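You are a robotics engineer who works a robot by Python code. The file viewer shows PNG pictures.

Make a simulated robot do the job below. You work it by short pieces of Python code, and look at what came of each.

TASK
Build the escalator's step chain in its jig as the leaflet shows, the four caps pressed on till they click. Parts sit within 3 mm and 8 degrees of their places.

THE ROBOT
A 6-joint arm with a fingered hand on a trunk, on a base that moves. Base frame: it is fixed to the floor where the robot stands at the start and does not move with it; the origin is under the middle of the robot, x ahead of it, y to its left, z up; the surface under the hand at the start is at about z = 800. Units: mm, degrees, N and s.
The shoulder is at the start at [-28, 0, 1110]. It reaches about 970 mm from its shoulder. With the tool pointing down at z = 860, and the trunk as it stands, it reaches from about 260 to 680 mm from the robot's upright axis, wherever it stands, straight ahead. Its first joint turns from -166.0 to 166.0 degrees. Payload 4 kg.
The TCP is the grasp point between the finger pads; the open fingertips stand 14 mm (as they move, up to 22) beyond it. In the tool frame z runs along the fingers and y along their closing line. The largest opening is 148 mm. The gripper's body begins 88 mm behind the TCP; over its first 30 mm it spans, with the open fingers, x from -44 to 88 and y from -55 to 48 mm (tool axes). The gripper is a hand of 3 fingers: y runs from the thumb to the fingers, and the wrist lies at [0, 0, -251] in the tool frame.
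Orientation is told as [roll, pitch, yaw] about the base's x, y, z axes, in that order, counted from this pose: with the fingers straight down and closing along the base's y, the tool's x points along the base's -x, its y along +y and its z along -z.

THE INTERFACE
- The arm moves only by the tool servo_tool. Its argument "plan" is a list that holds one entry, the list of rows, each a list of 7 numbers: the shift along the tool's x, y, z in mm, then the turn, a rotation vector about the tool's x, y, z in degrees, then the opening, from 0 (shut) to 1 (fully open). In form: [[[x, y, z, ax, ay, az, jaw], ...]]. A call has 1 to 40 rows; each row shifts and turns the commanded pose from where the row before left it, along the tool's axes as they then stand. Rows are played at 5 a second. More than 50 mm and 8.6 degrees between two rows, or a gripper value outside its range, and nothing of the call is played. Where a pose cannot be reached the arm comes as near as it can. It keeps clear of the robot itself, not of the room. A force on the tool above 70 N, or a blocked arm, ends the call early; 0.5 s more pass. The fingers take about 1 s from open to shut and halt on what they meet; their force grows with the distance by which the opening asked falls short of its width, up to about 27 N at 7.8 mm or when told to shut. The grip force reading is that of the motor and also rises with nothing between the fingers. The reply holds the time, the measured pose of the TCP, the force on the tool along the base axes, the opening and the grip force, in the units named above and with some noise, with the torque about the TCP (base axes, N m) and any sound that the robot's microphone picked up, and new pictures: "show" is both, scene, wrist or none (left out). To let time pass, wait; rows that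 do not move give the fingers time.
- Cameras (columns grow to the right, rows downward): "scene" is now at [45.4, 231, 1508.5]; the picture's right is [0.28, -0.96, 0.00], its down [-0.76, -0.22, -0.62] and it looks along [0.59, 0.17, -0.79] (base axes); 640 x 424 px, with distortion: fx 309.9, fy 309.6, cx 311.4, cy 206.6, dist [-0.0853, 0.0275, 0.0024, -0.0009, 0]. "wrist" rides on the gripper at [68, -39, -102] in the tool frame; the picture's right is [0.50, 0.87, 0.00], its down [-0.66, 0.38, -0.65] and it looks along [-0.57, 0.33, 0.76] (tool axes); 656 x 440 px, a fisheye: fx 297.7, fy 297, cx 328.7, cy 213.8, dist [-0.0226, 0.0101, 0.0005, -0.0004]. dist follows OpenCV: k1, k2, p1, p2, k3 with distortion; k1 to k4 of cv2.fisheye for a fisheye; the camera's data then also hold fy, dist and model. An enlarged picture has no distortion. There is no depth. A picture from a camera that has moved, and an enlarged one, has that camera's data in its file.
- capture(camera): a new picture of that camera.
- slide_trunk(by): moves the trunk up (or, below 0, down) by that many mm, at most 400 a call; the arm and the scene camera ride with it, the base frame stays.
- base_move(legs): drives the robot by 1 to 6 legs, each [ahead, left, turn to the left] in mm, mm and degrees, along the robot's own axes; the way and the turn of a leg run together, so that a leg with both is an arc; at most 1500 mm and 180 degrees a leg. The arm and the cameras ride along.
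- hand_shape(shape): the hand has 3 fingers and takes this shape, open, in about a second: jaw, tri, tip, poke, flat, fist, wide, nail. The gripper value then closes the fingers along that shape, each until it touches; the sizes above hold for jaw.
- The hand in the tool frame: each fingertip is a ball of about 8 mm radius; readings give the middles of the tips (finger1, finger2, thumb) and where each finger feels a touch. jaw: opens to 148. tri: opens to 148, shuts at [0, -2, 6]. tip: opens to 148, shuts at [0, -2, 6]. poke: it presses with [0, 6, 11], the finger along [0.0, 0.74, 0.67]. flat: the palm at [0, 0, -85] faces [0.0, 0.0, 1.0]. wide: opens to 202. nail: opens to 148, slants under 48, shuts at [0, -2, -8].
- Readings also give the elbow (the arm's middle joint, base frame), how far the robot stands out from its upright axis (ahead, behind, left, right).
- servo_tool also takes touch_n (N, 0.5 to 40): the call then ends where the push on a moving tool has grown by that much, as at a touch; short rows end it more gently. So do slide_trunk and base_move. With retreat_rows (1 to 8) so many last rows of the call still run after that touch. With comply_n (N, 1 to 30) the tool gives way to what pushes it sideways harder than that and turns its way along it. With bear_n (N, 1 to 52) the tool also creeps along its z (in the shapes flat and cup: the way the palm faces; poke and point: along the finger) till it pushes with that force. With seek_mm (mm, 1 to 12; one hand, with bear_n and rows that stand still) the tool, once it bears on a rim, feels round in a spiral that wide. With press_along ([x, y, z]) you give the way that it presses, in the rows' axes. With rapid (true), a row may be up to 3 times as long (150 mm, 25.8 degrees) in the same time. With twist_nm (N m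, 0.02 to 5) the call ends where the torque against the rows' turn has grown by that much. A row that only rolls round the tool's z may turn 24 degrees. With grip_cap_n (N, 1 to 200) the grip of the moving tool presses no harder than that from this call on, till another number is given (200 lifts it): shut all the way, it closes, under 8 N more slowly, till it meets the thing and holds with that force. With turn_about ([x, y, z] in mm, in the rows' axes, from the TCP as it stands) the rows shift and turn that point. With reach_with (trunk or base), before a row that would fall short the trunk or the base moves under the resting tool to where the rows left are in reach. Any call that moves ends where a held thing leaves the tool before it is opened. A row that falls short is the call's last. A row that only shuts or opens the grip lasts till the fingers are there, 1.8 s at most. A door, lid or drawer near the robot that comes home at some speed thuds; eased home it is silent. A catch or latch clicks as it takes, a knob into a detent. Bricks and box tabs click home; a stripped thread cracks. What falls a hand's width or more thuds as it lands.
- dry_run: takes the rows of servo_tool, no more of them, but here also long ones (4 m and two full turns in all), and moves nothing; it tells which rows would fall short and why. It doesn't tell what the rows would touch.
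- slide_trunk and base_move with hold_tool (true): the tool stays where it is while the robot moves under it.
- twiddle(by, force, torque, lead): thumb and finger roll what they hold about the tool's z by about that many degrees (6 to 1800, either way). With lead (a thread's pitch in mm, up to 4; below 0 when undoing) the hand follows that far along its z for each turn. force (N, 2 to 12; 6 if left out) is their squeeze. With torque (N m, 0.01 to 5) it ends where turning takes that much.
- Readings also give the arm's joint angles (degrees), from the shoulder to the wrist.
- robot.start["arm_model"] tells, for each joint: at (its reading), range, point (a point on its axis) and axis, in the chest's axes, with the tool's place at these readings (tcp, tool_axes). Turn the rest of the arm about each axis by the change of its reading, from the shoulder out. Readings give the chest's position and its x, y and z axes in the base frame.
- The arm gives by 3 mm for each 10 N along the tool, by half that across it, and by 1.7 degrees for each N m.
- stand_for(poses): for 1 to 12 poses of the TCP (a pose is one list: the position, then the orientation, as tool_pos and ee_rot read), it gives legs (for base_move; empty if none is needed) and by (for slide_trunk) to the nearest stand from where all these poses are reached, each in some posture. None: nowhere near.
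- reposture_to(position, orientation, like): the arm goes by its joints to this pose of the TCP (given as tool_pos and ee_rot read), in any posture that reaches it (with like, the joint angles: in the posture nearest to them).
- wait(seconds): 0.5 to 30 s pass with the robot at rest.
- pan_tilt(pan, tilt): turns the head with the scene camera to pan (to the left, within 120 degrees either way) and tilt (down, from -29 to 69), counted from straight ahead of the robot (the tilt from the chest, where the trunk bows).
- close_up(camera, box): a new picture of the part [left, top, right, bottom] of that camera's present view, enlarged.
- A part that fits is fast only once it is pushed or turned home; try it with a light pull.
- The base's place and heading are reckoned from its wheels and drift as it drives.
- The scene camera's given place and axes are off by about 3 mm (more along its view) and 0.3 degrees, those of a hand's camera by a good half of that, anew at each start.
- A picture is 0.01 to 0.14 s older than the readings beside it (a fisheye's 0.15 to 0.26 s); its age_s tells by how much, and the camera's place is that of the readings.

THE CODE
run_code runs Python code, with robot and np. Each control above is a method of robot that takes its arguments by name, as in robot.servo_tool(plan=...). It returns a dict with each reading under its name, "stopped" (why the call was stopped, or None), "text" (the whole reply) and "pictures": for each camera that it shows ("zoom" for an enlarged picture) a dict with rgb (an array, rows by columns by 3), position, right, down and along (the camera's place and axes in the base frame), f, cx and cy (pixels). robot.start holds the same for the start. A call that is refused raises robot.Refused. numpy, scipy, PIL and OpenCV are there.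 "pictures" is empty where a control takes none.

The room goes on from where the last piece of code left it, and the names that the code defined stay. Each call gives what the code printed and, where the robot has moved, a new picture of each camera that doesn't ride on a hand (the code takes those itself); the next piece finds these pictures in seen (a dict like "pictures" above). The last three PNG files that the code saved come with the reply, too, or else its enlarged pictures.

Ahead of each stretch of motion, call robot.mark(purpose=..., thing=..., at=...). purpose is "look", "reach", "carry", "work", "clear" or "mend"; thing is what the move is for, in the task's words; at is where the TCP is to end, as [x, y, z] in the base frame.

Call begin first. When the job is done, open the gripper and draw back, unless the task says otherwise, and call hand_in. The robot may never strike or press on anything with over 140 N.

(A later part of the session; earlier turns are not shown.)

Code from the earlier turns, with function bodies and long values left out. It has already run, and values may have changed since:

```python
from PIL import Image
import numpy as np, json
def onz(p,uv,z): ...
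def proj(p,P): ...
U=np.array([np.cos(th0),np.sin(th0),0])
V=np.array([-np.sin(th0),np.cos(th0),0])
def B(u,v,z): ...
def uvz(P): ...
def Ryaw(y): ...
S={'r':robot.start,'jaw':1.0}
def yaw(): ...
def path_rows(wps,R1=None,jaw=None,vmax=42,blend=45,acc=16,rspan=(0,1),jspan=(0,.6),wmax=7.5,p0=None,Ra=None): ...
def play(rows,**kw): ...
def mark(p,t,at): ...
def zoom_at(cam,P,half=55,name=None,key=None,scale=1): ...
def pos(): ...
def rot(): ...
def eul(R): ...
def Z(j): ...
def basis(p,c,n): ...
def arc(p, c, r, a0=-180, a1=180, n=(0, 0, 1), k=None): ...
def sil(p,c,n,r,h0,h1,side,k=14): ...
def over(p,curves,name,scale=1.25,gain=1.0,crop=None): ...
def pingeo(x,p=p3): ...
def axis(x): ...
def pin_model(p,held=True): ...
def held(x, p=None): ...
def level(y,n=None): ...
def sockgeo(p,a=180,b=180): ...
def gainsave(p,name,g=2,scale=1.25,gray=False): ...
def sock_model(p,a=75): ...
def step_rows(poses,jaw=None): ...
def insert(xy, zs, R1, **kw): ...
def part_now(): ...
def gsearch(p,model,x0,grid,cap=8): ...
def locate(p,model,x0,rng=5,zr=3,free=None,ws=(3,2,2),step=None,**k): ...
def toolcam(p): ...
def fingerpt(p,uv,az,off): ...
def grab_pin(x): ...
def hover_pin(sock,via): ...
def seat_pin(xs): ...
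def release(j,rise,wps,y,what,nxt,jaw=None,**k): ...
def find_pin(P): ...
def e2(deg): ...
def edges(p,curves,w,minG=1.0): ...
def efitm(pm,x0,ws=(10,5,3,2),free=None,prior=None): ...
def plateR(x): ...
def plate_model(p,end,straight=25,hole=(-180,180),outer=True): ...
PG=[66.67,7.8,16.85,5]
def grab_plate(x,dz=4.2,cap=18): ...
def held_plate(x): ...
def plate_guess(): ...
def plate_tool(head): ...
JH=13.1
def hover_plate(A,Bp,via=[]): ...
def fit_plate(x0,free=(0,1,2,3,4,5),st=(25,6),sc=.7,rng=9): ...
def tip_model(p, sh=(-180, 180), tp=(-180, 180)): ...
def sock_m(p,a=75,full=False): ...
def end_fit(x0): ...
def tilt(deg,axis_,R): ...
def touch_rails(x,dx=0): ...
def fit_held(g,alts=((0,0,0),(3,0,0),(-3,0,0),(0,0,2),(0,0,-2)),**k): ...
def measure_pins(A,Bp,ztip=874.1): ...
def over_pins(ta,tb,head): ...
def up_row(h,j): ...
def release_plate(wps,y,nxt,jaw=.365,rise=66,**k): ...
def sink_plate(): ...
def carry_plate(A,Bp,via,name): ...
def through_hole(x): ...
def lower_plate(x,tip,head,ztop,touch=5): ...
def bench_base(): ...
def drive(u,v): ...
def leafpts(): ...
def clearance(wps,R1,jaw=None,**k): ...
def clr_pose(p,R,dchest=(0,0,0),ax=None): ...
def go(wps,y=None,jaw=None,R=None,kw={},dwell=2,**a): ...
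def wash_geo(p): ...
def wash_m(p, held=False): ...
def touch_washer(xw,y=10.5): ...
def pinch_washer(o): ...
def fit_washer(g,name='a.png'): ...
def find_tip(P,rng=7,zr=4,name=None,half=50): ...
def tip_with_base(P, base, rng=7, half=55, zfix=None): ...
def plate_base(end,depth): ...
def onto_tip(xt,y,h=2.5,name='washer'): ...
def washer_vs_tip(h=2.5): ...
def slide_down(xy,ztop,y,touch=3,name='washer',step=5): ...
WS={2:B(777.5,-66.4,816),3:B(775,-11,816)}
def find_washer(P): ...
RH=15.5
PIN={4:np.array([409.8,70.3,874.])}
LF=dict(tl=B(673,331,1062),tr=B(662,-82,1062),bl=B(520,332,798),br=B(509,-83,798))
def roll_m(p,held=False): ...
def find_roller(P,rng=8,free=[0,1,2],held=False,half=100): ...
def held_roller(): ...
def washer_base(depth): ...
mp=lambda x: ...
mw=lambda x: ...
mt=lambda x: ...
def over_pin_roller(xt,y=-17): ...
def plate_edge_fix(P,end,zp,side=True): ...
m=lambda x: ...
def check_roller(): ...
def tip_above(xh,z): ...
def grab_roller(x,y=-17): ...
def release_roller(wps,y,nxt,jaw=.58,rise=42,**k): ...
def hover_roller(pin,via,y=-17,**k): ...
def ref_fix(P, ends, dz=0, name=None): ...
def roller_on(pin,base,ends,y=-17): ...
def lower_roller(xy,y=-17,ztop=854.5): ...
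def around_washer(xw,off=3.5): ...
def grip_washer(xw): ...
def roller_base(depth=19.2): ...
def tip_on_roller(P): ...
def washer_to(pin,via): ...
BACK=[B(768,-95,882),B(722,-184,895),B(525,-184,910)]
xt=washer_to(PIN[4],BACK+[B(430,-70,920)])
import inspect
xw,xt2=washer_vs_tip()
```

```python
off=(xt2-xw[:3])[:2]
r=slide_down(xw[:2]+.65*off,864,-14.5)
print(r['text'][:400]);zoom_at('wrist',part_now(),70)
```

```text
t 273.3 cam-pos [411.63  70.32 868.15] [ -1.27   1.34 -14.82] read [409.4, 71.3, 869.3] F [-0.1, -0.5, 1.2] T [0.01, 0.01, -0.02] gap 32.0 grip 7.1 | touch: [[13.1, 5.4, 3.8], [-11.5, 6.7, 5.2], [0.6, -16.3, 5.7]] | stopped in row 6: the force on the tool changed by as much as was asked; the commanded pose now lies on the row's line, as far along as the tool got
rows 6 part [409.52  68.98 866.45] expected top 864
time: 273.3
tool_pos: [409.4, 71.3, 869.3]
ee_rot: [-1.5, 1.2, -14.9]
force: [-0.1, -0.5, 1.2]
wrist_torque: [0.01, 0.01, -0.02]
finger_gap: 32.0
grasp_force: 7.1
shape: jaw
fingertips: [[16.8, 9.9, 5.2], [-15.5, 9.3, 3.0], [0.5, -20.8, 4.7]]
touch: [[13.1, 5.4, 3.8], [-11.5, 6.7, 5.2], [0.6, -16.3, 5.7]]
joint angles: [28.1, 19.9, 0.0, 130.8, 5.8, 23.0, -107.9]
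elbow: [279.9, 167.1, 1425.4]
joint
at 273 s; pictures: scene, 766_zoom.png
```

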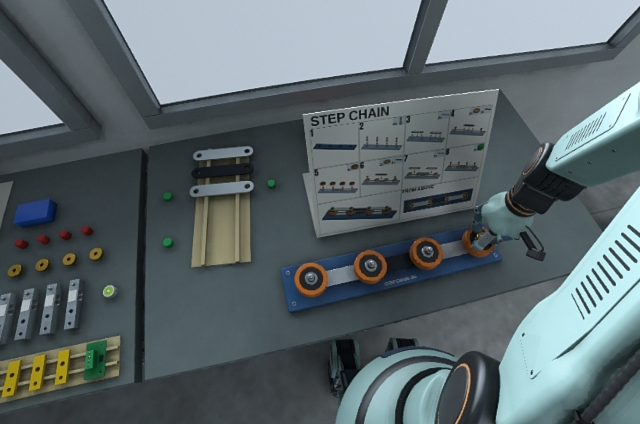

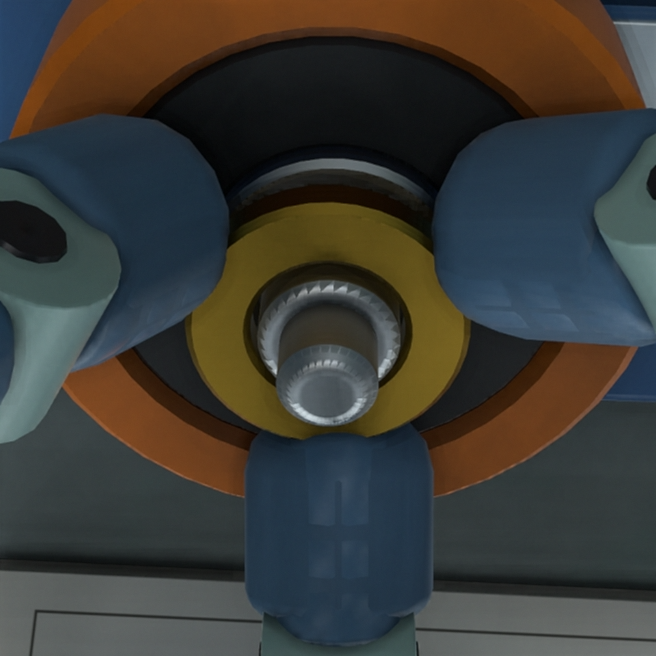

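```python
print(uvz(WS[4]),S['jaw'])
p0=pos();P=WS[4]-3.5*e2(RH)+[0,0,36]
wps=[p0+[0,0,42],B(455,-70,910),B(525,-182,900),B(722,-182,895),B(768,-95,882),P];kw=dict(blend=30,vmax=42,acc=11)
S['jaw']=.26
o=clearance(wps,Ryaw(RH-30),.26,**kw);print(o[:,:4].min(0))
rows=[Z(.26)]+path_rows(wps,Ryaw(RH-30),.26,**kw)+[Z(.26)]*2;print(len(rows))
assert o[:,:4].min()>8
mark('clear','washer',p0+[0,0,42]);mark('reach','washer',P);r=play(rows)
xw,i,im=find_washer(WS[4]);Image.fromarray(np.array(im)).save('a.png')
zoom_at('scene',PIN[4],60)
```

```text
[771.   41.  816.5] 0.0
rows 19 min forearm, wrist, fingers, camera [45.21 47.41 31.65 25.18] elbow 38.0 130.0
[45.21 47.41 31.65 25.18]
22
t 278.5 cam-pos [736.49 214.72 851.35] [ -0.18  -0.23 -14.35] read [735.4, 215.7, 852.8] F [0.3, -0.2, 0.2] T [0.04, -0.01, 0.04] gap 38.9 grip 0.1 | mean force: [0.08, 0.23, -0.22]
washer [745.09 216.02 815.8    0.     0.  ] {'n': 172, 'inl': 129, 'med': 0.34} [774.66  41.52 815.8 ]
at 279 s; pictures: scene, a.png
```

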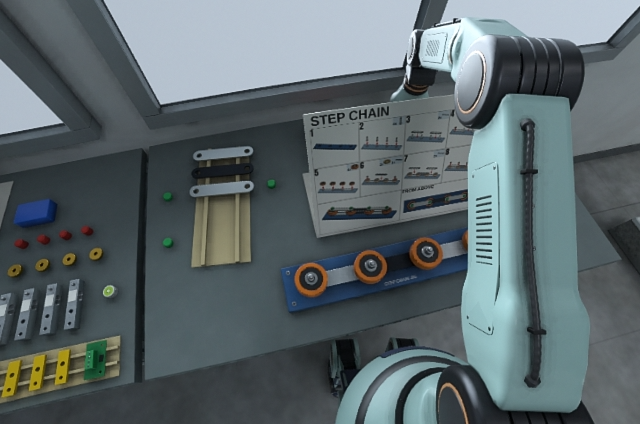

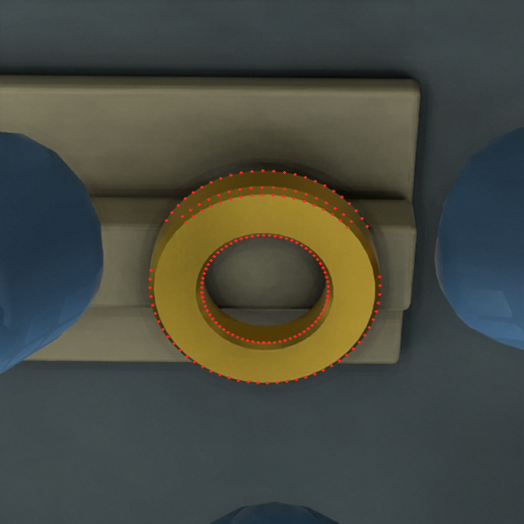

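```python
w=robot.capture(camera='wrist')['pictures']['wrist'];Image.fromarray(w['rgb']).save('c.png')
xw,o=around_washer(xw)
```

```text
t 280.5 cam-pos [742.42 215.87 818.75] [  0.12   0.19 -14.39] read [739.2, 216.9, 821.5] F [-0.3, 0.7, 0.6] T [0.03, -0.01, 0.01] gap 38.9 grip 0.0 | 
[[23.1, 13.0, 6.7], [-23.0, 13.6, 5.8], [-0.6, -27.1, 5.8]]
washer [745.95 216.4  815.58   0.     0.  ] {'n': 151, 'inl': 128, 'med': 0.64} in tool [-3.3   1.38  3.16] across rail 3.540251224533662 along -0.4343629053540201
at 281 s; pictures: scene, c.png, a.png
```

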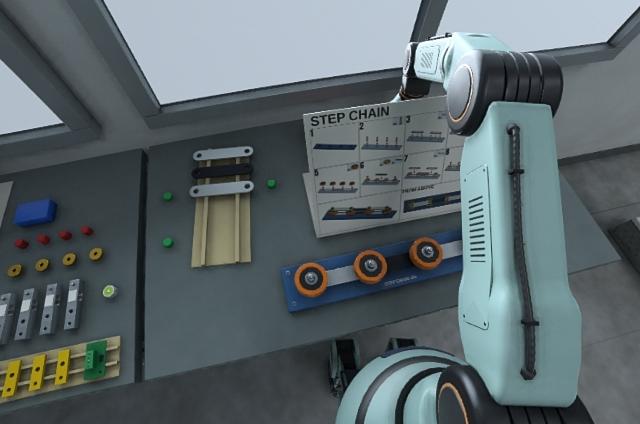

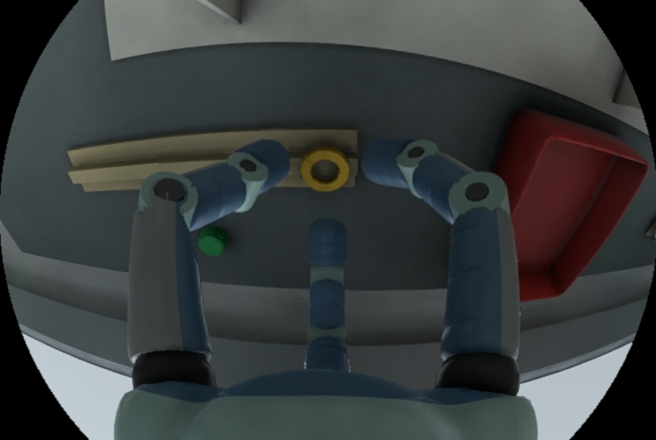

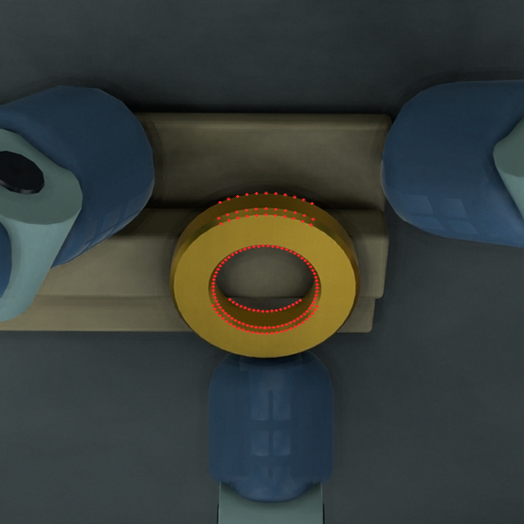

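```python
c4=onz(w,(211,240),808); print(c4,uvz(c4))
x,i=grip_washer(xw)
```

```text
[829.55 149.91 808.  ] [841.94 -42.01 808.  ]
t 282.1 cam-pos [742.29 215.38 818.23] [  0.13   0.21 -14.4 ] read [739.1, 216.4, 821.0] F [0.4, 0.3, -0.9] T [0.02, 0.01, -0.02] gap 23.8 grip 7.1 | mean force: [-0.1, -0.38, 0.83] | touch: [[11.6, 5.6, 5.6], [-12.8, 7.3, 6.7], [1.7, -13.9, 5.3]]
[[15.8, 9.6, 5.5], [-17.2, 9.7, 4.9], [-0.2, -19.2, 5.5]]
t 282.9 cam-pos [741.87 213.6  832.51] [  0.15   0.08 -14.51] read [739.6, 215.2, 834.5] F [-1.2, 1.2, -0.5] T [0.01, 0.02, -0.01] gap 24.3 grip 6.8 | touch: [[11.9, 6.3, 5.5], [-12.1, 7.2, 5.1], [0.8, -14.0, 6.1]]
[[15.8, 9.6, 5.5], [-17.2, 9.7, 4.9], [-0.2, -19.2, 5.5]]
washer [741.84 213.6  829.71  -1.84  -0.73] {'n': 151, 'inl': 113, 'med': 0.51}
in hand [ 0.03 -0.01  2.8 ] [ 1.67 -1.02]
at 283 s; pictures: scene, a.png
```

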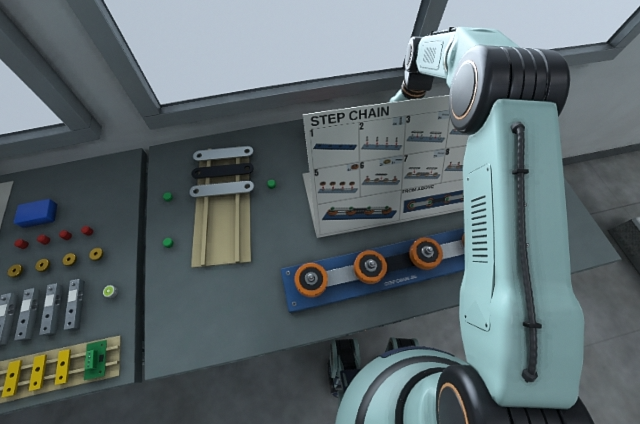

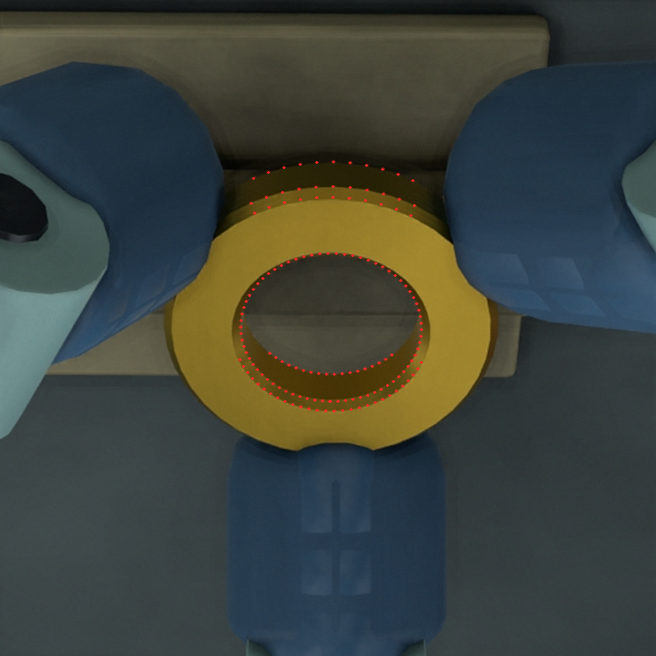

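```python
print([uvz(b) for b in BACK],uvz(PIN[1]))
via=BACK+[B(452,-90,925),B(448,250,925)]
y=RH-30;tgt=PIN[1]+[0,0,40]-Ryaw(y)@S['ho'];wps=[pos()+[0,0,32]]+via+[tgt];kw=dict(blend=45,vmax=42,acc=10)
o=clearance(wps,Ryaw(y),**kw);print(len(path_rows(wps,Ryaw(y),None,**kw)))
```

```text
[array([768., -95., 882.]), array([ 722., -184.,  895.]), array([ 525., -184.,  910.])] [414.64 374.08 874.5 ]
rows 29 min forearm, wrist, fingers, camera [37.55 48.54 32.59 25.03] elbow 40.0 141.0
29
at 283 s; pictures: none, as the robot has not moved
```

```python
xt=washer_to(PIN[1],via);print(xt,PIN[1])
```

```text
rows 29 min forearm, wrist, fingers, camera [37.55 48.54 32.59 25.03] elbow 40.0 141.0
t 289.1 cam-pos [320.48 458.59 919.48] [  0.08   0.15 -14.38] read [316.5, 461.3, 919.9] F [0.5, -0.2, 0.2] T [0.0, -0.02, 0.04] gap 24.2 grip 7.3 | mean force: [-0.33, 0.26, -0.24] | touch: [[12.4, 6.3, 4.9], [-11.7, 6.5, 5.5], [1.6, -13.4, 5.7]]
[[16.3, 9.1, 4.9], [-16.8, 9.1, 4.8], [-0.2, -19.2, 5.5]]
washer [320.52 458.42 916.99  -0.9   -1.37] {'n': 151, 'inl': 117, 'med': 0.32}
in hand [-0.09 -0.16  2.49] [ 0.67 -1.47]
base [320.2  455.92 874.6 ] {'n': 108, 'inl': 105, 'med': 0.3} tip [320.1  456.52 874.55] {'n': 170, 'inl': 117, 'med': 0.76}
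[320.1  456.52 874.55] [319.06 458.32 874.5 ]
at 289 s; pictures: scene, a.png, b.png
```

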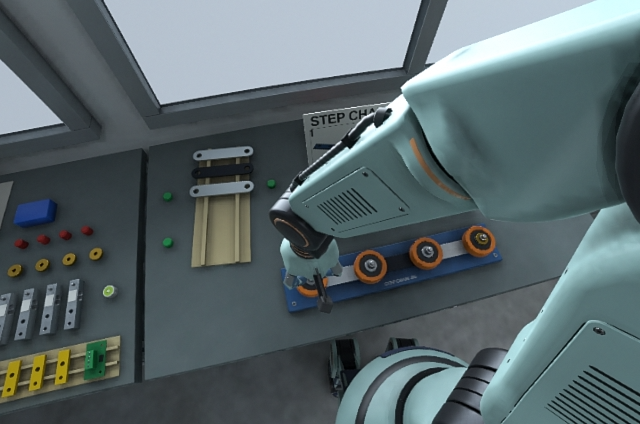

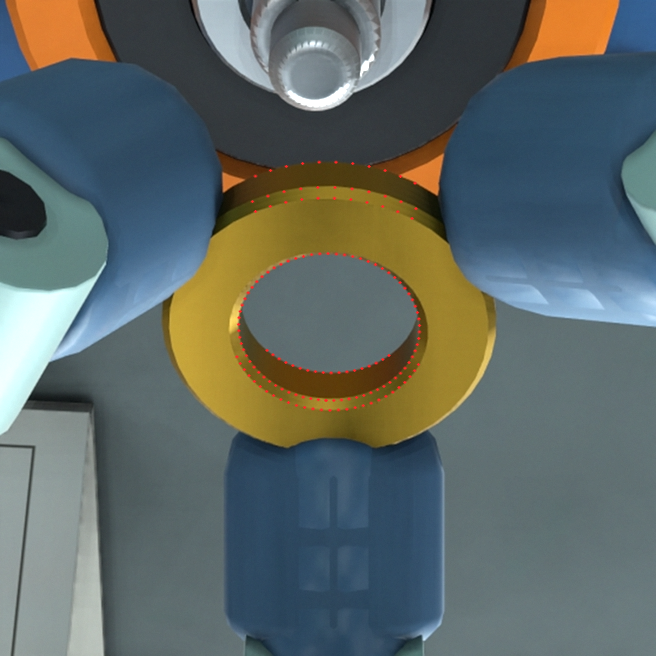

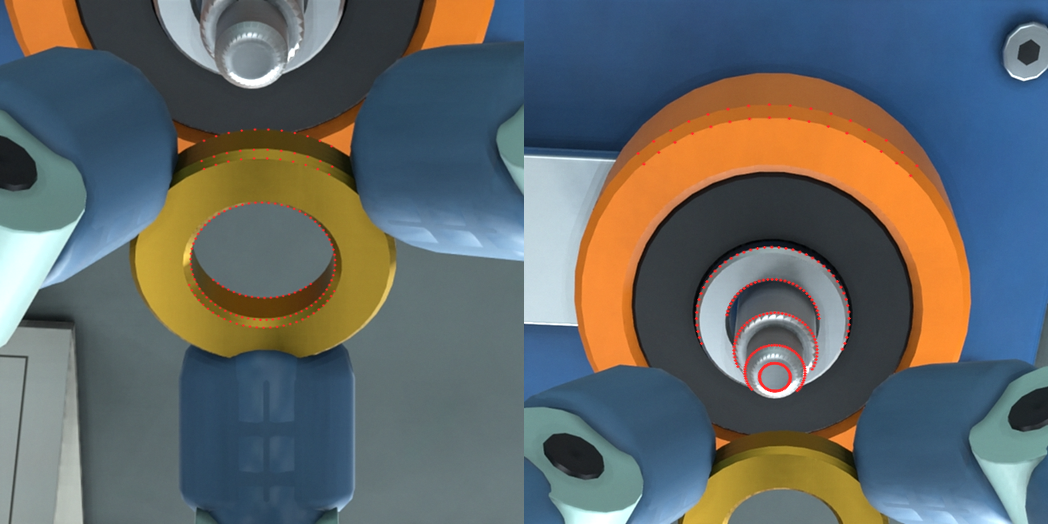

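```python
zoom_at('scene',PIN[4]-[0,0,15],50,'c.png')
onto_tip(xt,-14.5);xw,xt2=washer_vs_tip()
```

```text
t 290.8 cam-pos [319.82 456.8  877.42] [ -0.94   0.46 -14.51] read [315.8, 456.6, 879.0] F [-0.4, 0.6, -0.3] T [0.01, 0.01, -0.02] gap 24.8 grip 7.1 | touch: [[12.1, 6.6, 4.5], [-11.9, 7.6, 5.2], [0.0, -13.7, 6.6]]
washer [319.81 456.54 874.95   0.17   0.17] {'n': 133, 'inl': 94, 'med': 0.48}
in hand [-0.07 -0.21  2.47] [ 0.34 -0.74]
tip [321.24 457.74 872.45] {'n': 144, 'inl': 77, 'med': 0.64} off [1.43 1.2 ]
at 291 s; pictures: scene, c.png, a.png
```

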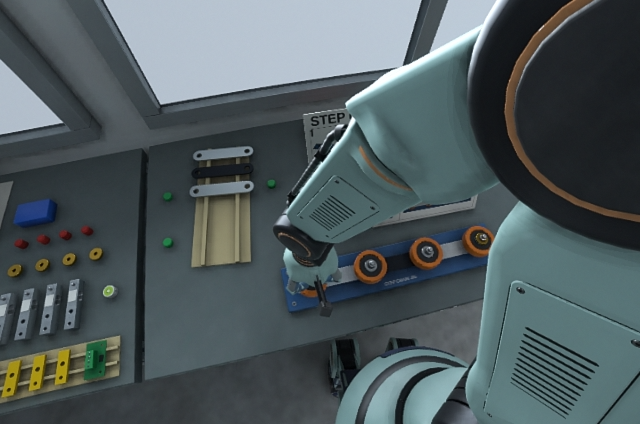

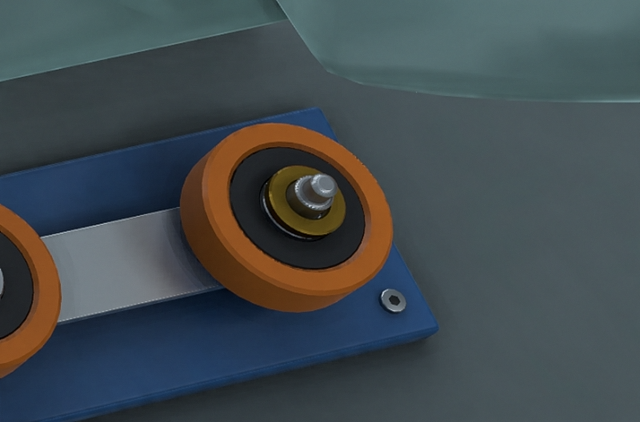

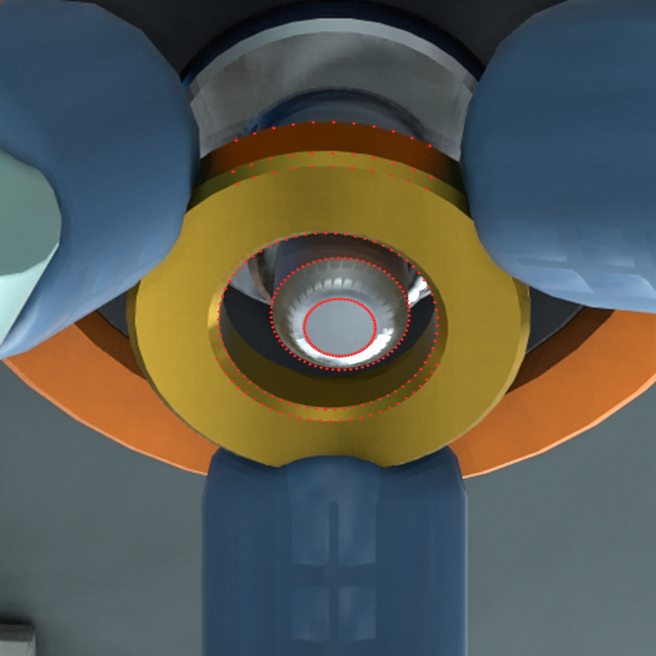

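```python
r=slide_down(xw[:2]+[.7,.9],863,-14.5)
zoom_at('wrist',part_now(),70)
```

```text
t 292.3 cam-pos [320.26 457.13 868.9 ] [ -0.96   0.47 -14.39] read [318.3, 457.9, 870.0] F [-0.2, 1.0, 0.4] T [0.01, -0.01, 0.01] gap 25.0 grip 7.4 | touch: [[11.8, 5.9, 6.8], [-12.4, 6.8, 5.9], [1.6, -13.7, 5.9]] | stopped in row 5: the force on the tool changed by as much as was asked; the commanded pose now lies on the row's line, as far along as the tool got
rows 6 part [320.25 456.87 866.43] expected top 863
at 292 s; pictures: scene, 805_zoom.png
```

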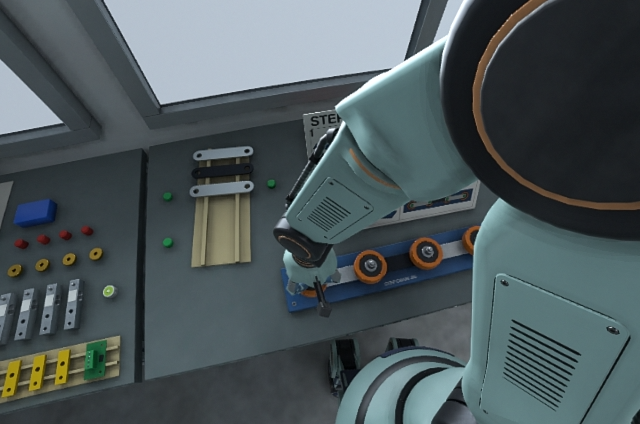

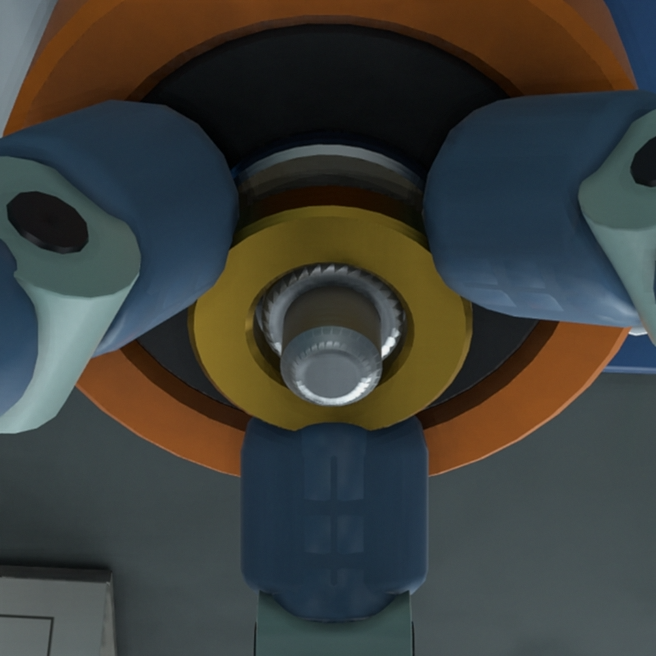

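```python
print(PG,{k:uvz(v) for k,v in LF.items()} if isinstance(LF,dict) else [uvz(x) for x in LF])
```

```text
[66.67, 7.8, 16.85, 5] {'tl': array([ 673.,  331., 1062.]), 'tr': array([ 662.,  -82., 1062.]), 'bl': array([520., 332., 798.]), 'br': array([509., -83., 798.])}
at 292 s; pictures: none, as the robot has not moved
```

```python
(u0,v0),h=bench_base();print(u0,v0,h)
T={'black':(np.array([622,698,812.])+8*e2(6.5),-83.5),'g4':(np.array([564.5,691,812])+8*e2(6.5),-83.5),'g6':(np.array([675.7,704,812])+8*e2(6.5),-83.5),
 'p12':(B(423,307,862),-77),'p23':(B(423,241,858),-77),'p34':(B(423,41,862),-77),'cap1':(B(595,685,810),-15),'cap2':(B(728,685,810),-15),'cap3':(B(692,416,810),-15),'pin1':(B(415,374,876),-15),'pin2':(B(415,241,876),-15),'pin4':(B(415,-26,876),-15)}
for (u,v) in [(168,400),(175,440),(178,470),(178,500)]:
    d=U*(u-u0)+V*(v-v0);print((u,v),{k:clr_pose(p,Ryaw(y),d)[0:3] for k,(p,y) in T.items()})
for (u,v) in [(178,60),(185,30),(188,0),(185,-40)]:
    d=U*(u-u0)+V*(v-v0);print((u,v),{k:clr_pose(p,Ryaw(y),d) for k,(p,y) in dict(cap4=(B(842,-42,810),-15),p1=T['pin1'],p2=T['pin2'],p4=T['pin4']).items()})
```

```text
169.87617813537491 208.93466467323793 0.4
(168, 400) {'black': (np.float64(152.1), 65, np.float64(0.0)), 'g4': (np.float64(159.3), 82, np.float64(0.0)), 'g6': (np.float64(139.4), 43, np.float64(0.0)), 'p12': (np.float64(194.1), 143, np.float64(0.0)), 'p23': (np.float64(190.6), 138, np.float64(0.0)), 'p34': (np.float64(188.0), 112, np.float64(0.0)), 'cap1': (np.float64(303.5), 97, np.float64(0.0)), 'cap2': (np.float64(266.5), 64, np.float64(0.0)), 'cap3': (np.float64(38.9), 92, np.float64(0.0)), 'pin1': (np.float64(212.2), 147, np.float64(0.0)), 'pin2': (np.float64(206.5), 139, np.float64(0.0)), 'pin4': (np.float64(200.4), 101, np.float64(0.0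))}
(175, 440) {'black': (np.float64(158.8), 70, np.float64(0.0)), 'g4': (np.float64(162.8), 86, np.float64(0.0)), 'g6': (np.float64(151.2), 50, np.float64(0.0)), 'p12': (np.float64(194.1), 141, np.float64(0.0)), 'p23': (np.float64(190.6), 135, np.float64(0.0)), 'p34': (np.float64(188.0), 106, np.float64(0.0)), 'cap1': (np.float64(307.5), 103, np.float64(0.0)), 'cap2': (np.float64(276.9), 71, np.float64(0.0)), 'cap3': (np.float64(39.5), 94, np.float64(0.0)), 'pin1': (np.float64(212.2), 147, np.float64(0.0)), 'pin2': (np.float64(206.5), 136, np.float64(0.0)), 'pin4': (np.float64(200.4), 94, np.float64(0.0))}
(178, 470) {'black': (np.float64(163.0), 72, np.float64(0.0)), 'g4': (np.float64(164.8), 88, np.float64(0.0)), 'g6': (np.float64(158.2), 52, np.float64(0.0)), 'p12': (np.float64(194.1), 139, np.float64(0.0)), 'p23': (np.float64(190.6), 132, np.float64(0.0)), 'p34': (np.float64(188.0), 101, np.float64(0.0)), 'cap1': (np.float64(309.8), 106, np.float64(0.0)), 'cap2': (np.float64(283.4), 76, np.float64(0.0)), 'cap3': (np.float64(39.8), 94, np.float64(0.0)), 'pin1': (np.float64(212.2), 146, np.float64(0.0)), 'pin2': (np.float64(206.5), 133, np.float64(0.0)), 'pin4': (np.float64(200.4), 88, np.float64(0.0))}
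(178, 500) {'black': (np.float64(166.4), 73, np.float64(0.0)), 'g4': (np.float64(166.5), 89, np.float64(0.0)), 'g6': (np.float64(163.8), 53, np.float64(0.0)), 'p12': (np.float64(194.1), 136, np.float64(0.0)), 'p23': (np.float64(190.6), 128, np.float64(0.0)), 'p34': (np.float64(188.0), 95, np.float64(0.0)), 'cap1': (np.float64(311.6), 109, np.float64(0.0)), 'cap2': (np.float64(288.9), 78, np.float64(0.0)), 'cap3': (np.float64(40.0), 93, np.float64(0.0)), 'pin1': (np.float64(212.2), 144, np.float64(0.0)), 'pin2': (np.float64(206.5), 129, np.float64(0.0)), 'pin4': (np.float64(200.4), 81, np.float64(0.0))}
(178, 60) {'cap4': (np.float64(26.8), 40, np.float64(0.0)), 'p1': (np.float64(212.2), 124, np.float64(0.0)), 'p2': (np.float64(206.5), 140, np.float64(0.0)), 'p4': (np.float64(200.4), 146, np.float64(0.0))}
(185, 30) {'cap4': (np.float64(36.4), 46, np.float64(0.0)), 'p1': (np.float64(212.2), 121, np.float64(0.0)), 'p2': (np.float64(206.5), 138, np.float64(0.0)), 'p4': (np.float64(200.4), 149, np.float64(0.0))}
(188, 0) {'cap4': (np.float64(40.7), 49, np.float64(0.0)), 'p1': (np.float64(212.2), 116, np.float64(0.0)), 'p2': (np.float64(206.5), 135, np.float64(0.0)), 'p4': (np.float64(200.4), 150, np.float64(0.0))}
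(185, -40) {'cap4': (np.float64(39.8), 49, np.float64(0.0)), 'p1': (np.float64(212.2), 109, np.float64(0.0)), 'p2': (np.float64(206.5), 130, np.float64(0.0)), 'p4': (np.float64(200.4), 150, np.float64(0.0))}
at 292 s; pictures: none, as the robot has not moved
```

```python
p0=pos();mark('clear','washer',p0+[0,0,50]);S['jaw']=.26
r=play([Z(.26)]+path_rows([p0+[0,0,50]],Ryaw(-14.5),.26,acc=10))
mark('reach','black plate',B(420,605,920));r=drive(175,440)
sc=r['pictures']['scene'] if 'scene' in r['pictures'] else robot.capture(camera='scene')['pictures']['scene']
zoom_at('scene',PIN[1]-[0,0,15],50,'a.png');zoom_at('scene',np.array([620,690,816.]),170,'b.png')
```

```text
t 294.5 cam-pos [317.73 457.92 920.97] [ -0.    -0.06 -14.49] read [315.6, 458.1, 920.9] F [0.2, 0.1, -0.2] T [-0.02, -0.02, 0.01] gap 38.3 grip 0.2 | 
t 297.4 cam-pos [270.51 676.33 919.8 ] [  0.18  -0.23 -14.51] read [269.1, 680.0, 921.6] F [-0.4, -0.3, -0.1] T [0.02, 0.01, 0.0] gap 38.3 grip 0.1 | 
[72.3, 463.4, 0.5] (array([175.45, 434.95]), 0.5) [416.76 597.42 919.8 ]
at 297 s; pictures: scene, a.png, b.png
```

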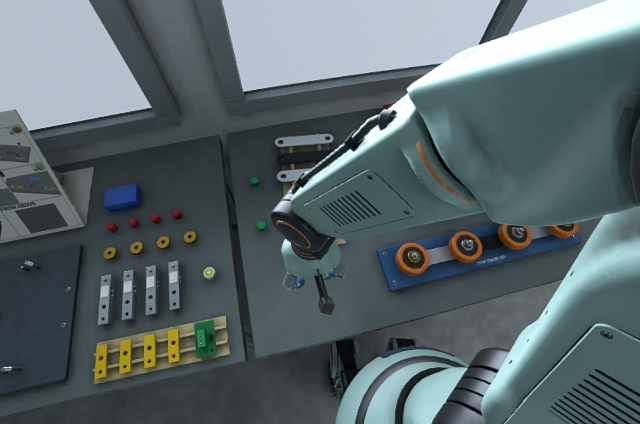

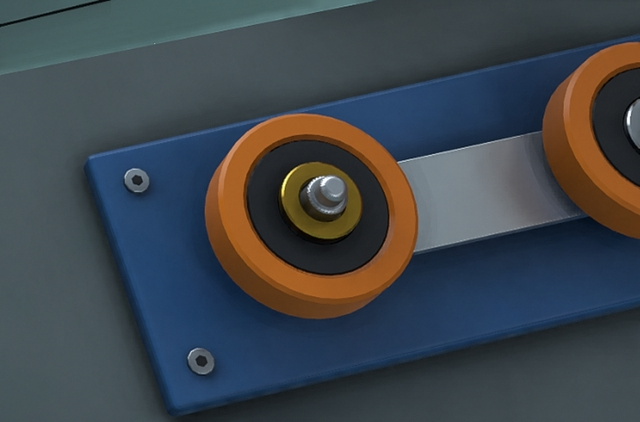

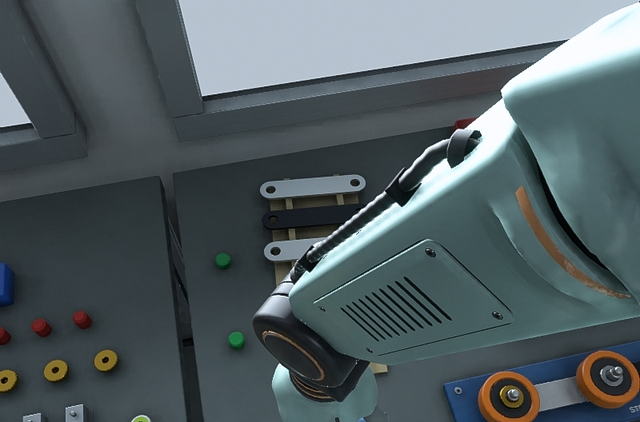

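```python
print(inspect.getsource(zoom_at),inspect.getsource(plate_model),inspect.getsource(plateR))
z=zoom_at('scene',np.array([620,710,816.]),42,'a.png')
w=robot.capture(camera='wrist')['pictures']['wrist'];Image.fromarray(w['rgb']).save('b.png')
```

```text
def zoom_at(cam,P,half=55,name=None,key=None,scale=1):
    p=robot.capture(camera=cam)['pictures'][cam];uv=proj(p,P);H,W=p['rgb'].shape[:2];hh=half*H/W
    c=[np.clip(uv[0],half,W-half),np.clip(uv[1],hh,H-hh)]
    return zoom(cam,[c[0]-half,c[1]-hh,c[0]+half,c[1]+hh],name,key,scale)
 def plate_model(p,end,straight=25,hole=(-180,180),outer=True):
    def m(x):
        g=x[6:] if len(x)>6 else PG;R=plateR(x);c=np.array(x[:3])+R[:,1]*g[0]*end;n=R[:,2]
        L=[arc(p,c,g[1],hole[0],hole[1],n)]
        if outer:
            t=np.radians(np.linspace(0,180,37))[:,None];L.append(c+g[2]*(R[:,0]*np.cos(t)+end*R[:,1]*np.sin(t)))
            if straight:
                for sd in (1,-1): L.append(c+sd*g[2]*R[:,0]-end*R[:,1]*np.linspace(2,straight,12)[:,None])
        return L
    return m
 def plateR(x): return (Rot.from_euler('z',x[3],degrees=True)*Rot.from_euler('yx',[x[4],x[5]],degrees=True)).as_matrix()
at 297 s; pictures: a.png, b.png
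```

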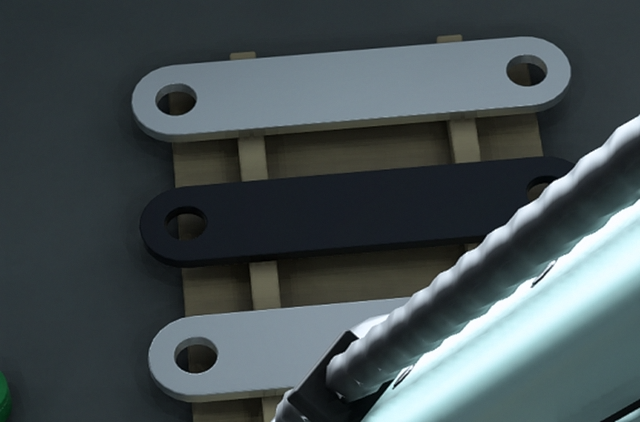

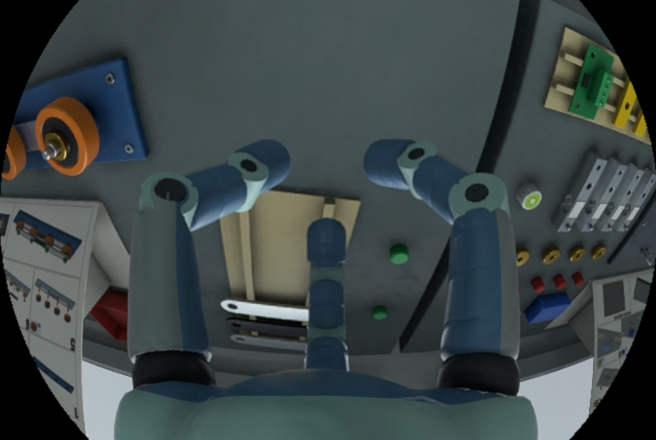

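```python
H={k:onz(z,u,816.5) for k,u in dict(l6=(176,100),r6=(526,71),l5=(186,223),l4=(195,355)).items()}
for k in H: print(k,H[k],uvz(H[k]))
d=H['l6']-H['r6'];print(np.linalg.norm(d),np.degrees(np.arctan2(d[1],d[0]))-90)
PS={k:H['l%d'%k]-66.67*e2(96.4)-5*U for k in (4,5,6)};print(PS)
for k in (1,2,3,4):
    q=zoom_at('scene',PIN[k],14,'p%d.png'%k);print(k,proj(q,PIN[k]))
Image.fromarray(np.vstack([np.hstack([np.array(Image.open('p%d.png'%k)) for k in ks]) for ks in ((1,2),(3,4))])).save('a.png')
```

```text
l6 [671.4  766.64 816.5 ] [827.69 594.51 816.5 ]
r6 [686.58 634.77 816.5 ] [812.59 462.64 816.5 ]
l5 [614.26 759.83 816.5 ] [770.49 600.83 816.5 ]
l4 [556.76 753.58 816.5 ] [713.07 607.78 816.5 ]
132.73825185064254 6.5668380874324015
{4: array([559.32, 686.2 , 816.5 ]), 5: array([616.83, 692.44, 816.5 ]), 6: array([673.96, 699.25, 816.5 ])}
1 [315.1  208.32]
2 [316.09 212.48]
3 [312.43 206.99]
4 [314.43 214.92]
at 297 s; pictures: p3.png, p4.png, a.png
```

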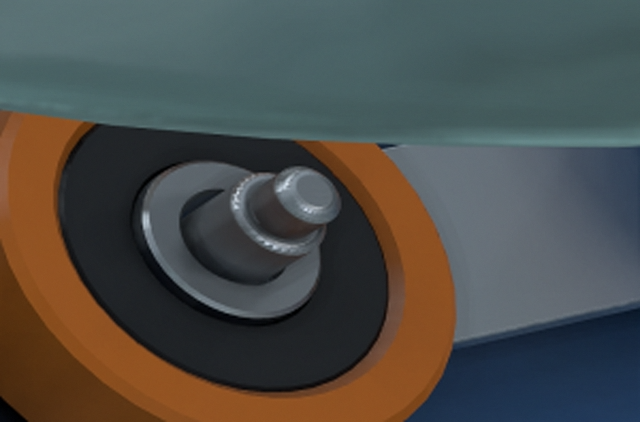

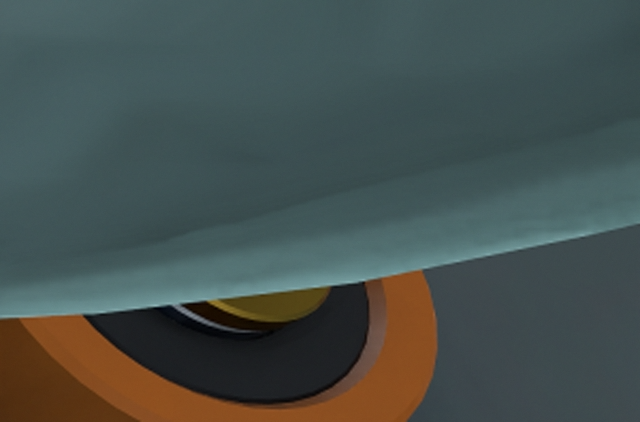

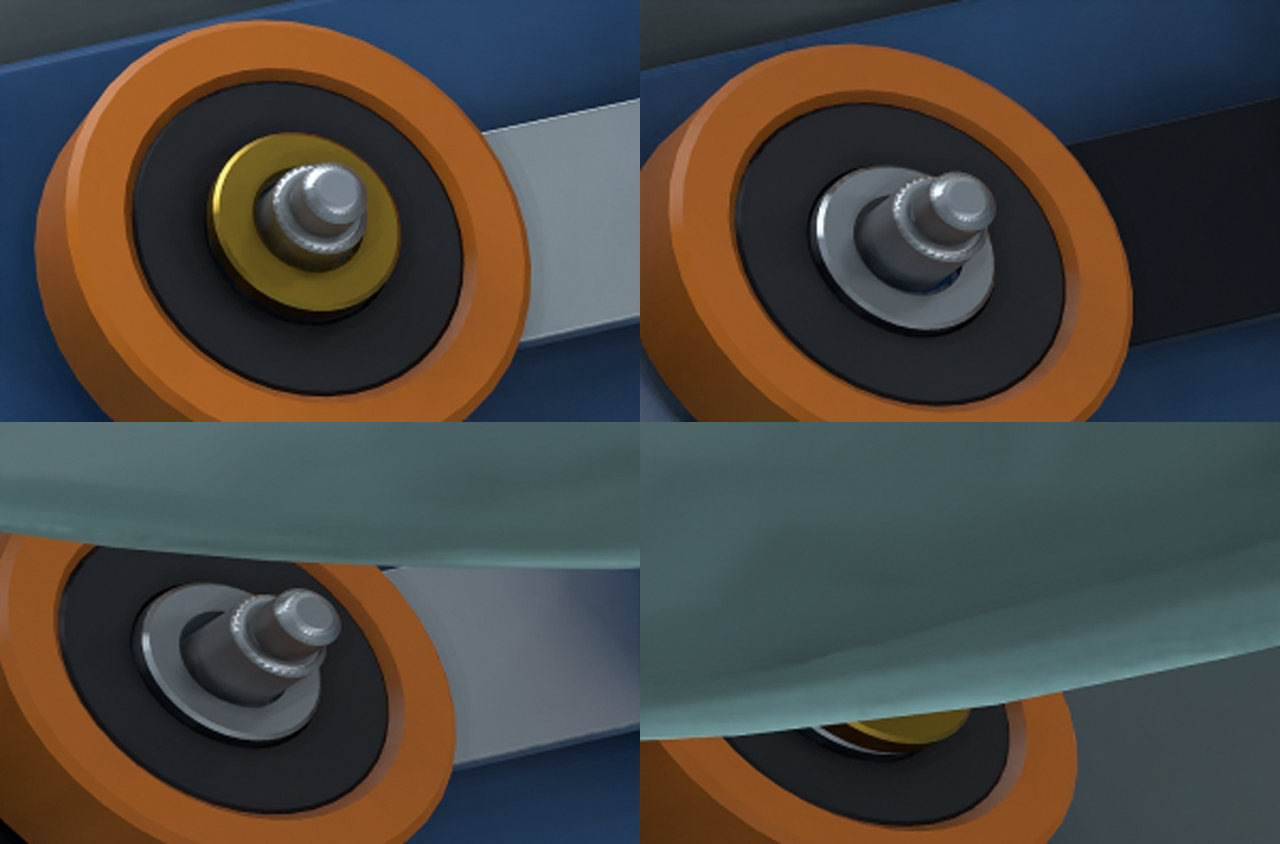

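```python
c=PS[5].copy();P=c+8*e2(6.5)+[0,0,38];mark('reach','black plate',P)
wps=[P+[-60,0,30],P];kw=dict(blend=50,vmax=42,acc=12)
o=clearance(wps,Ryaw(-83.5),.365,**kw);assert o[:,:4].min()>10
r=go(wps,y=-83.5,jaw=.365,**kw)
x,i,im=fit_plate(np.r_[c,6.4,0,0],free=(0,1,2,3));print(x,i,x[:3]-c);Image.fromarray(im).save('a.png')
Image.fromarray(S['w']['rgb']).save('b.png')
```

```text
rows 13 min forearm, wrist, fingers, camera [167.51 166.25 186.36 259.93] elbow 72.0 139.0
t 300.4 cam-pos [623.01 692.16 855.85] [  0.15  -0.2  -83.48] read [622.6, 695.6, 856.6] F [0.3, -0.1, -0.9] T [0.01, -0.02, -0.01] gap 53.1 grip 0.0 | mean force: [0.18, -0.27, -0.26]
[617.49 692.54 816.27   6.41   0.     0.  ] {'n': 266, 'inl': 210, 'med': 0.5} [ 0.67  0.1  -0.23]
at 300 s; pictures: scene, a.png, b.png
```

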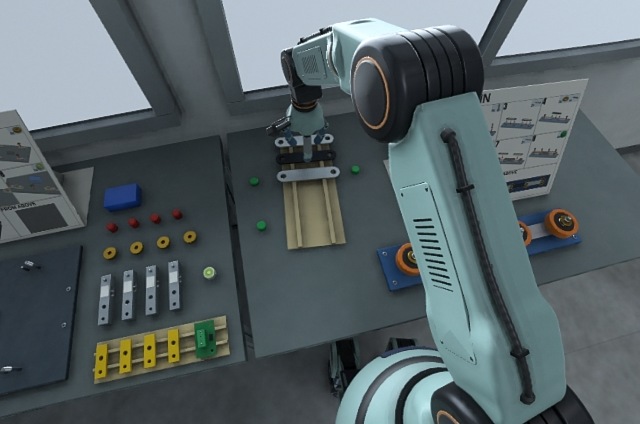

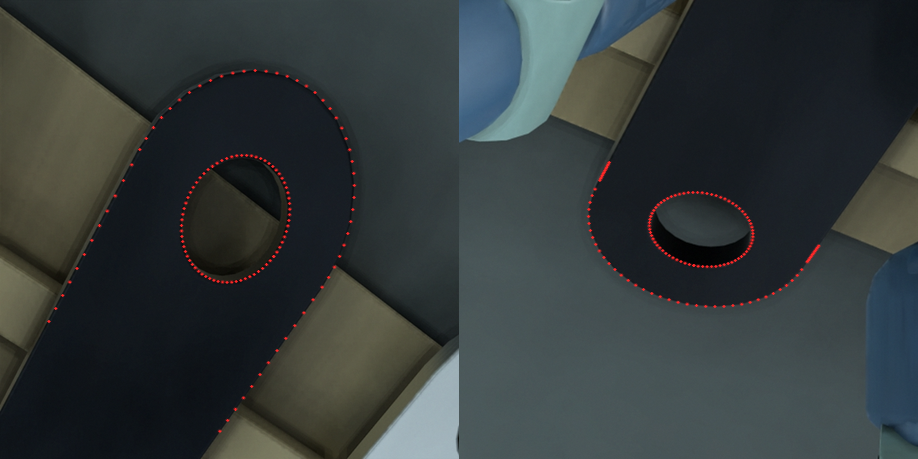

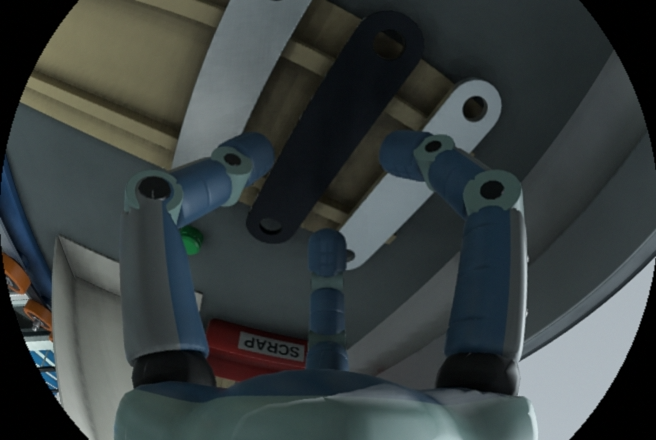

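```python
xpl,o=touch_rails(x,dx=.6);zoom_at('wrist',pos()+[0,0,-5],130)
```

```text
t 302.8 cam-pos [625.98 692.66 825.73] [ -0.01   0.13 -83.55] read [624.2, 696.2, 826.7] F [0.6, -0.8, 2.3] T [0.05, -0.02, 0.0] gap 53.0 grip 0.1 | touch: [[35.3, 15.5, 12.8], [-35.1, 15.2, 11.9], -] | stopped in row 8: the force on the tool changed by as much as was asked; the commanded pose now lies on the row's line, as far along as the tool got
[[29.0, 17.7, 6.5], [-29.6, 17.1, 5.9], [-0.3, -34.7, 6.0]]
[616.99 691.63 817.07   6.73   0.     0.  ] {'n': 266, 'inl': 195, 'med': 0.5} [-0.03 -9.04  8.66]
at 303 s; pictures: scene, 837_zoom.png, 839_zoom.png, 841_zoom.png
```

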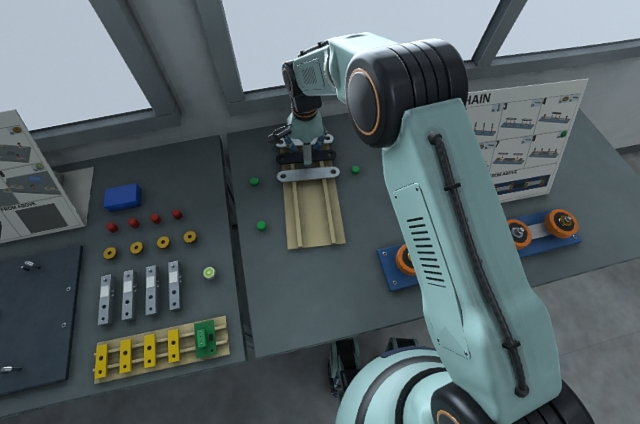

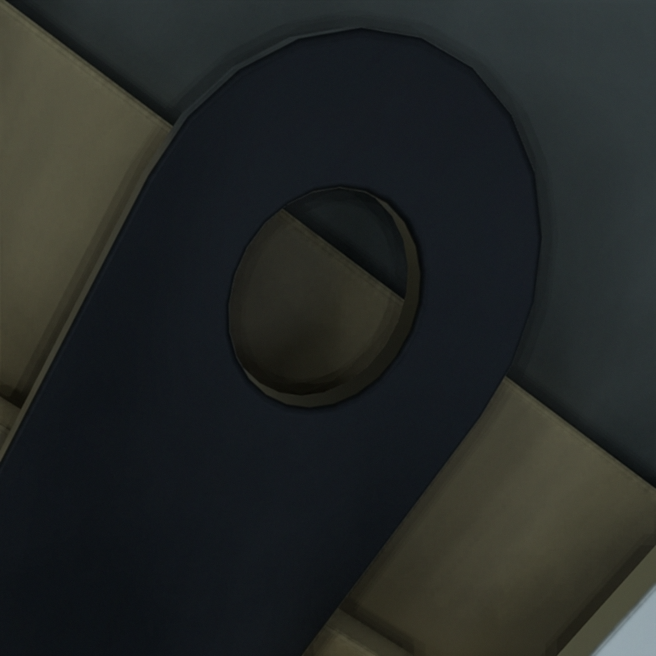

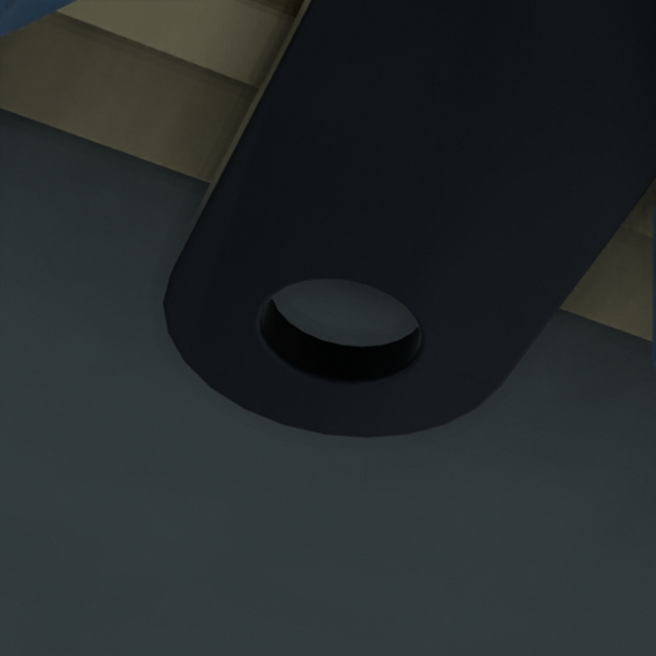

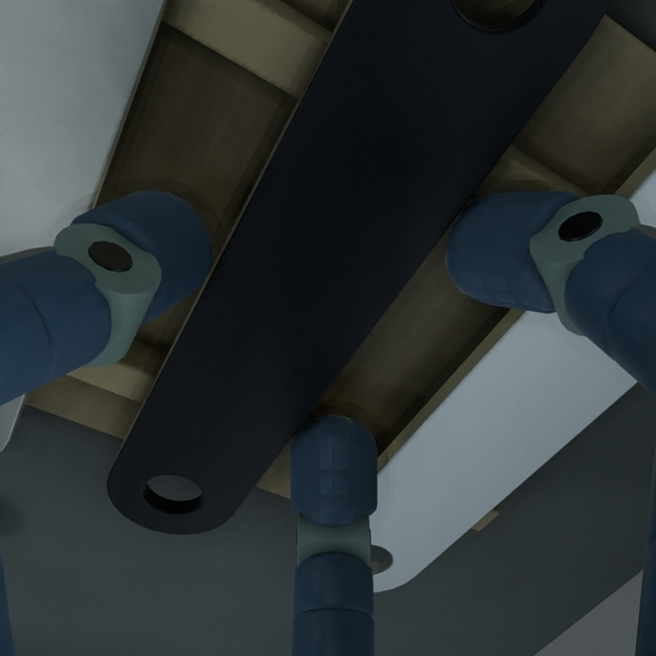

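```python
xpl=sink_plate()
```

```text
t 304.2 cam-pos [625.51 694.15 818.87] [ -0.16   0.02 -83.65] read [625.4, 697.3, 819.6] F [0.5, -0.4, 5.1] T [-0.01, 0.0, 0.0] gap 46.2 grip 4.8 | touch: [[23.0, 8.4, 5.8], [-24.0, 8.5, 4.6], [0.0, -25.9, 6.0]]
[[23.1, 13.9, 4.9], [-24.0, 15.1, 4.8], [0.2, -32.3, 6.3]]
t 305.5 cam-pos [626.21 693.9  817.57] [ -0.38   0.14 -83.56] read [625.5, 697.0, 818.3] F [1.8, 0.3, 4.7] T [-0.04, 0.13, -0.01] gap 40.6 grip 26.9 | mean force: [0.67, 0.26, 3.68] | touch: [[8.2, 5.6, -0.1], [-8.3, 5.2, 0.0], [0.3, -27.7, 4.6]]
plate [616.01 691.91 817.86   6.69  -5.74   0.37] {'n': 266, 'inl': 189, 'med': 0.49} in hand [ -0.83 -10.36  -0.23] tips [[7.8, 10.8, 0.2], [-8.4, 11.0, 0.6], [0.1, -32.3, 4.7]]
at 305 s; pictures: scene, a.png
```

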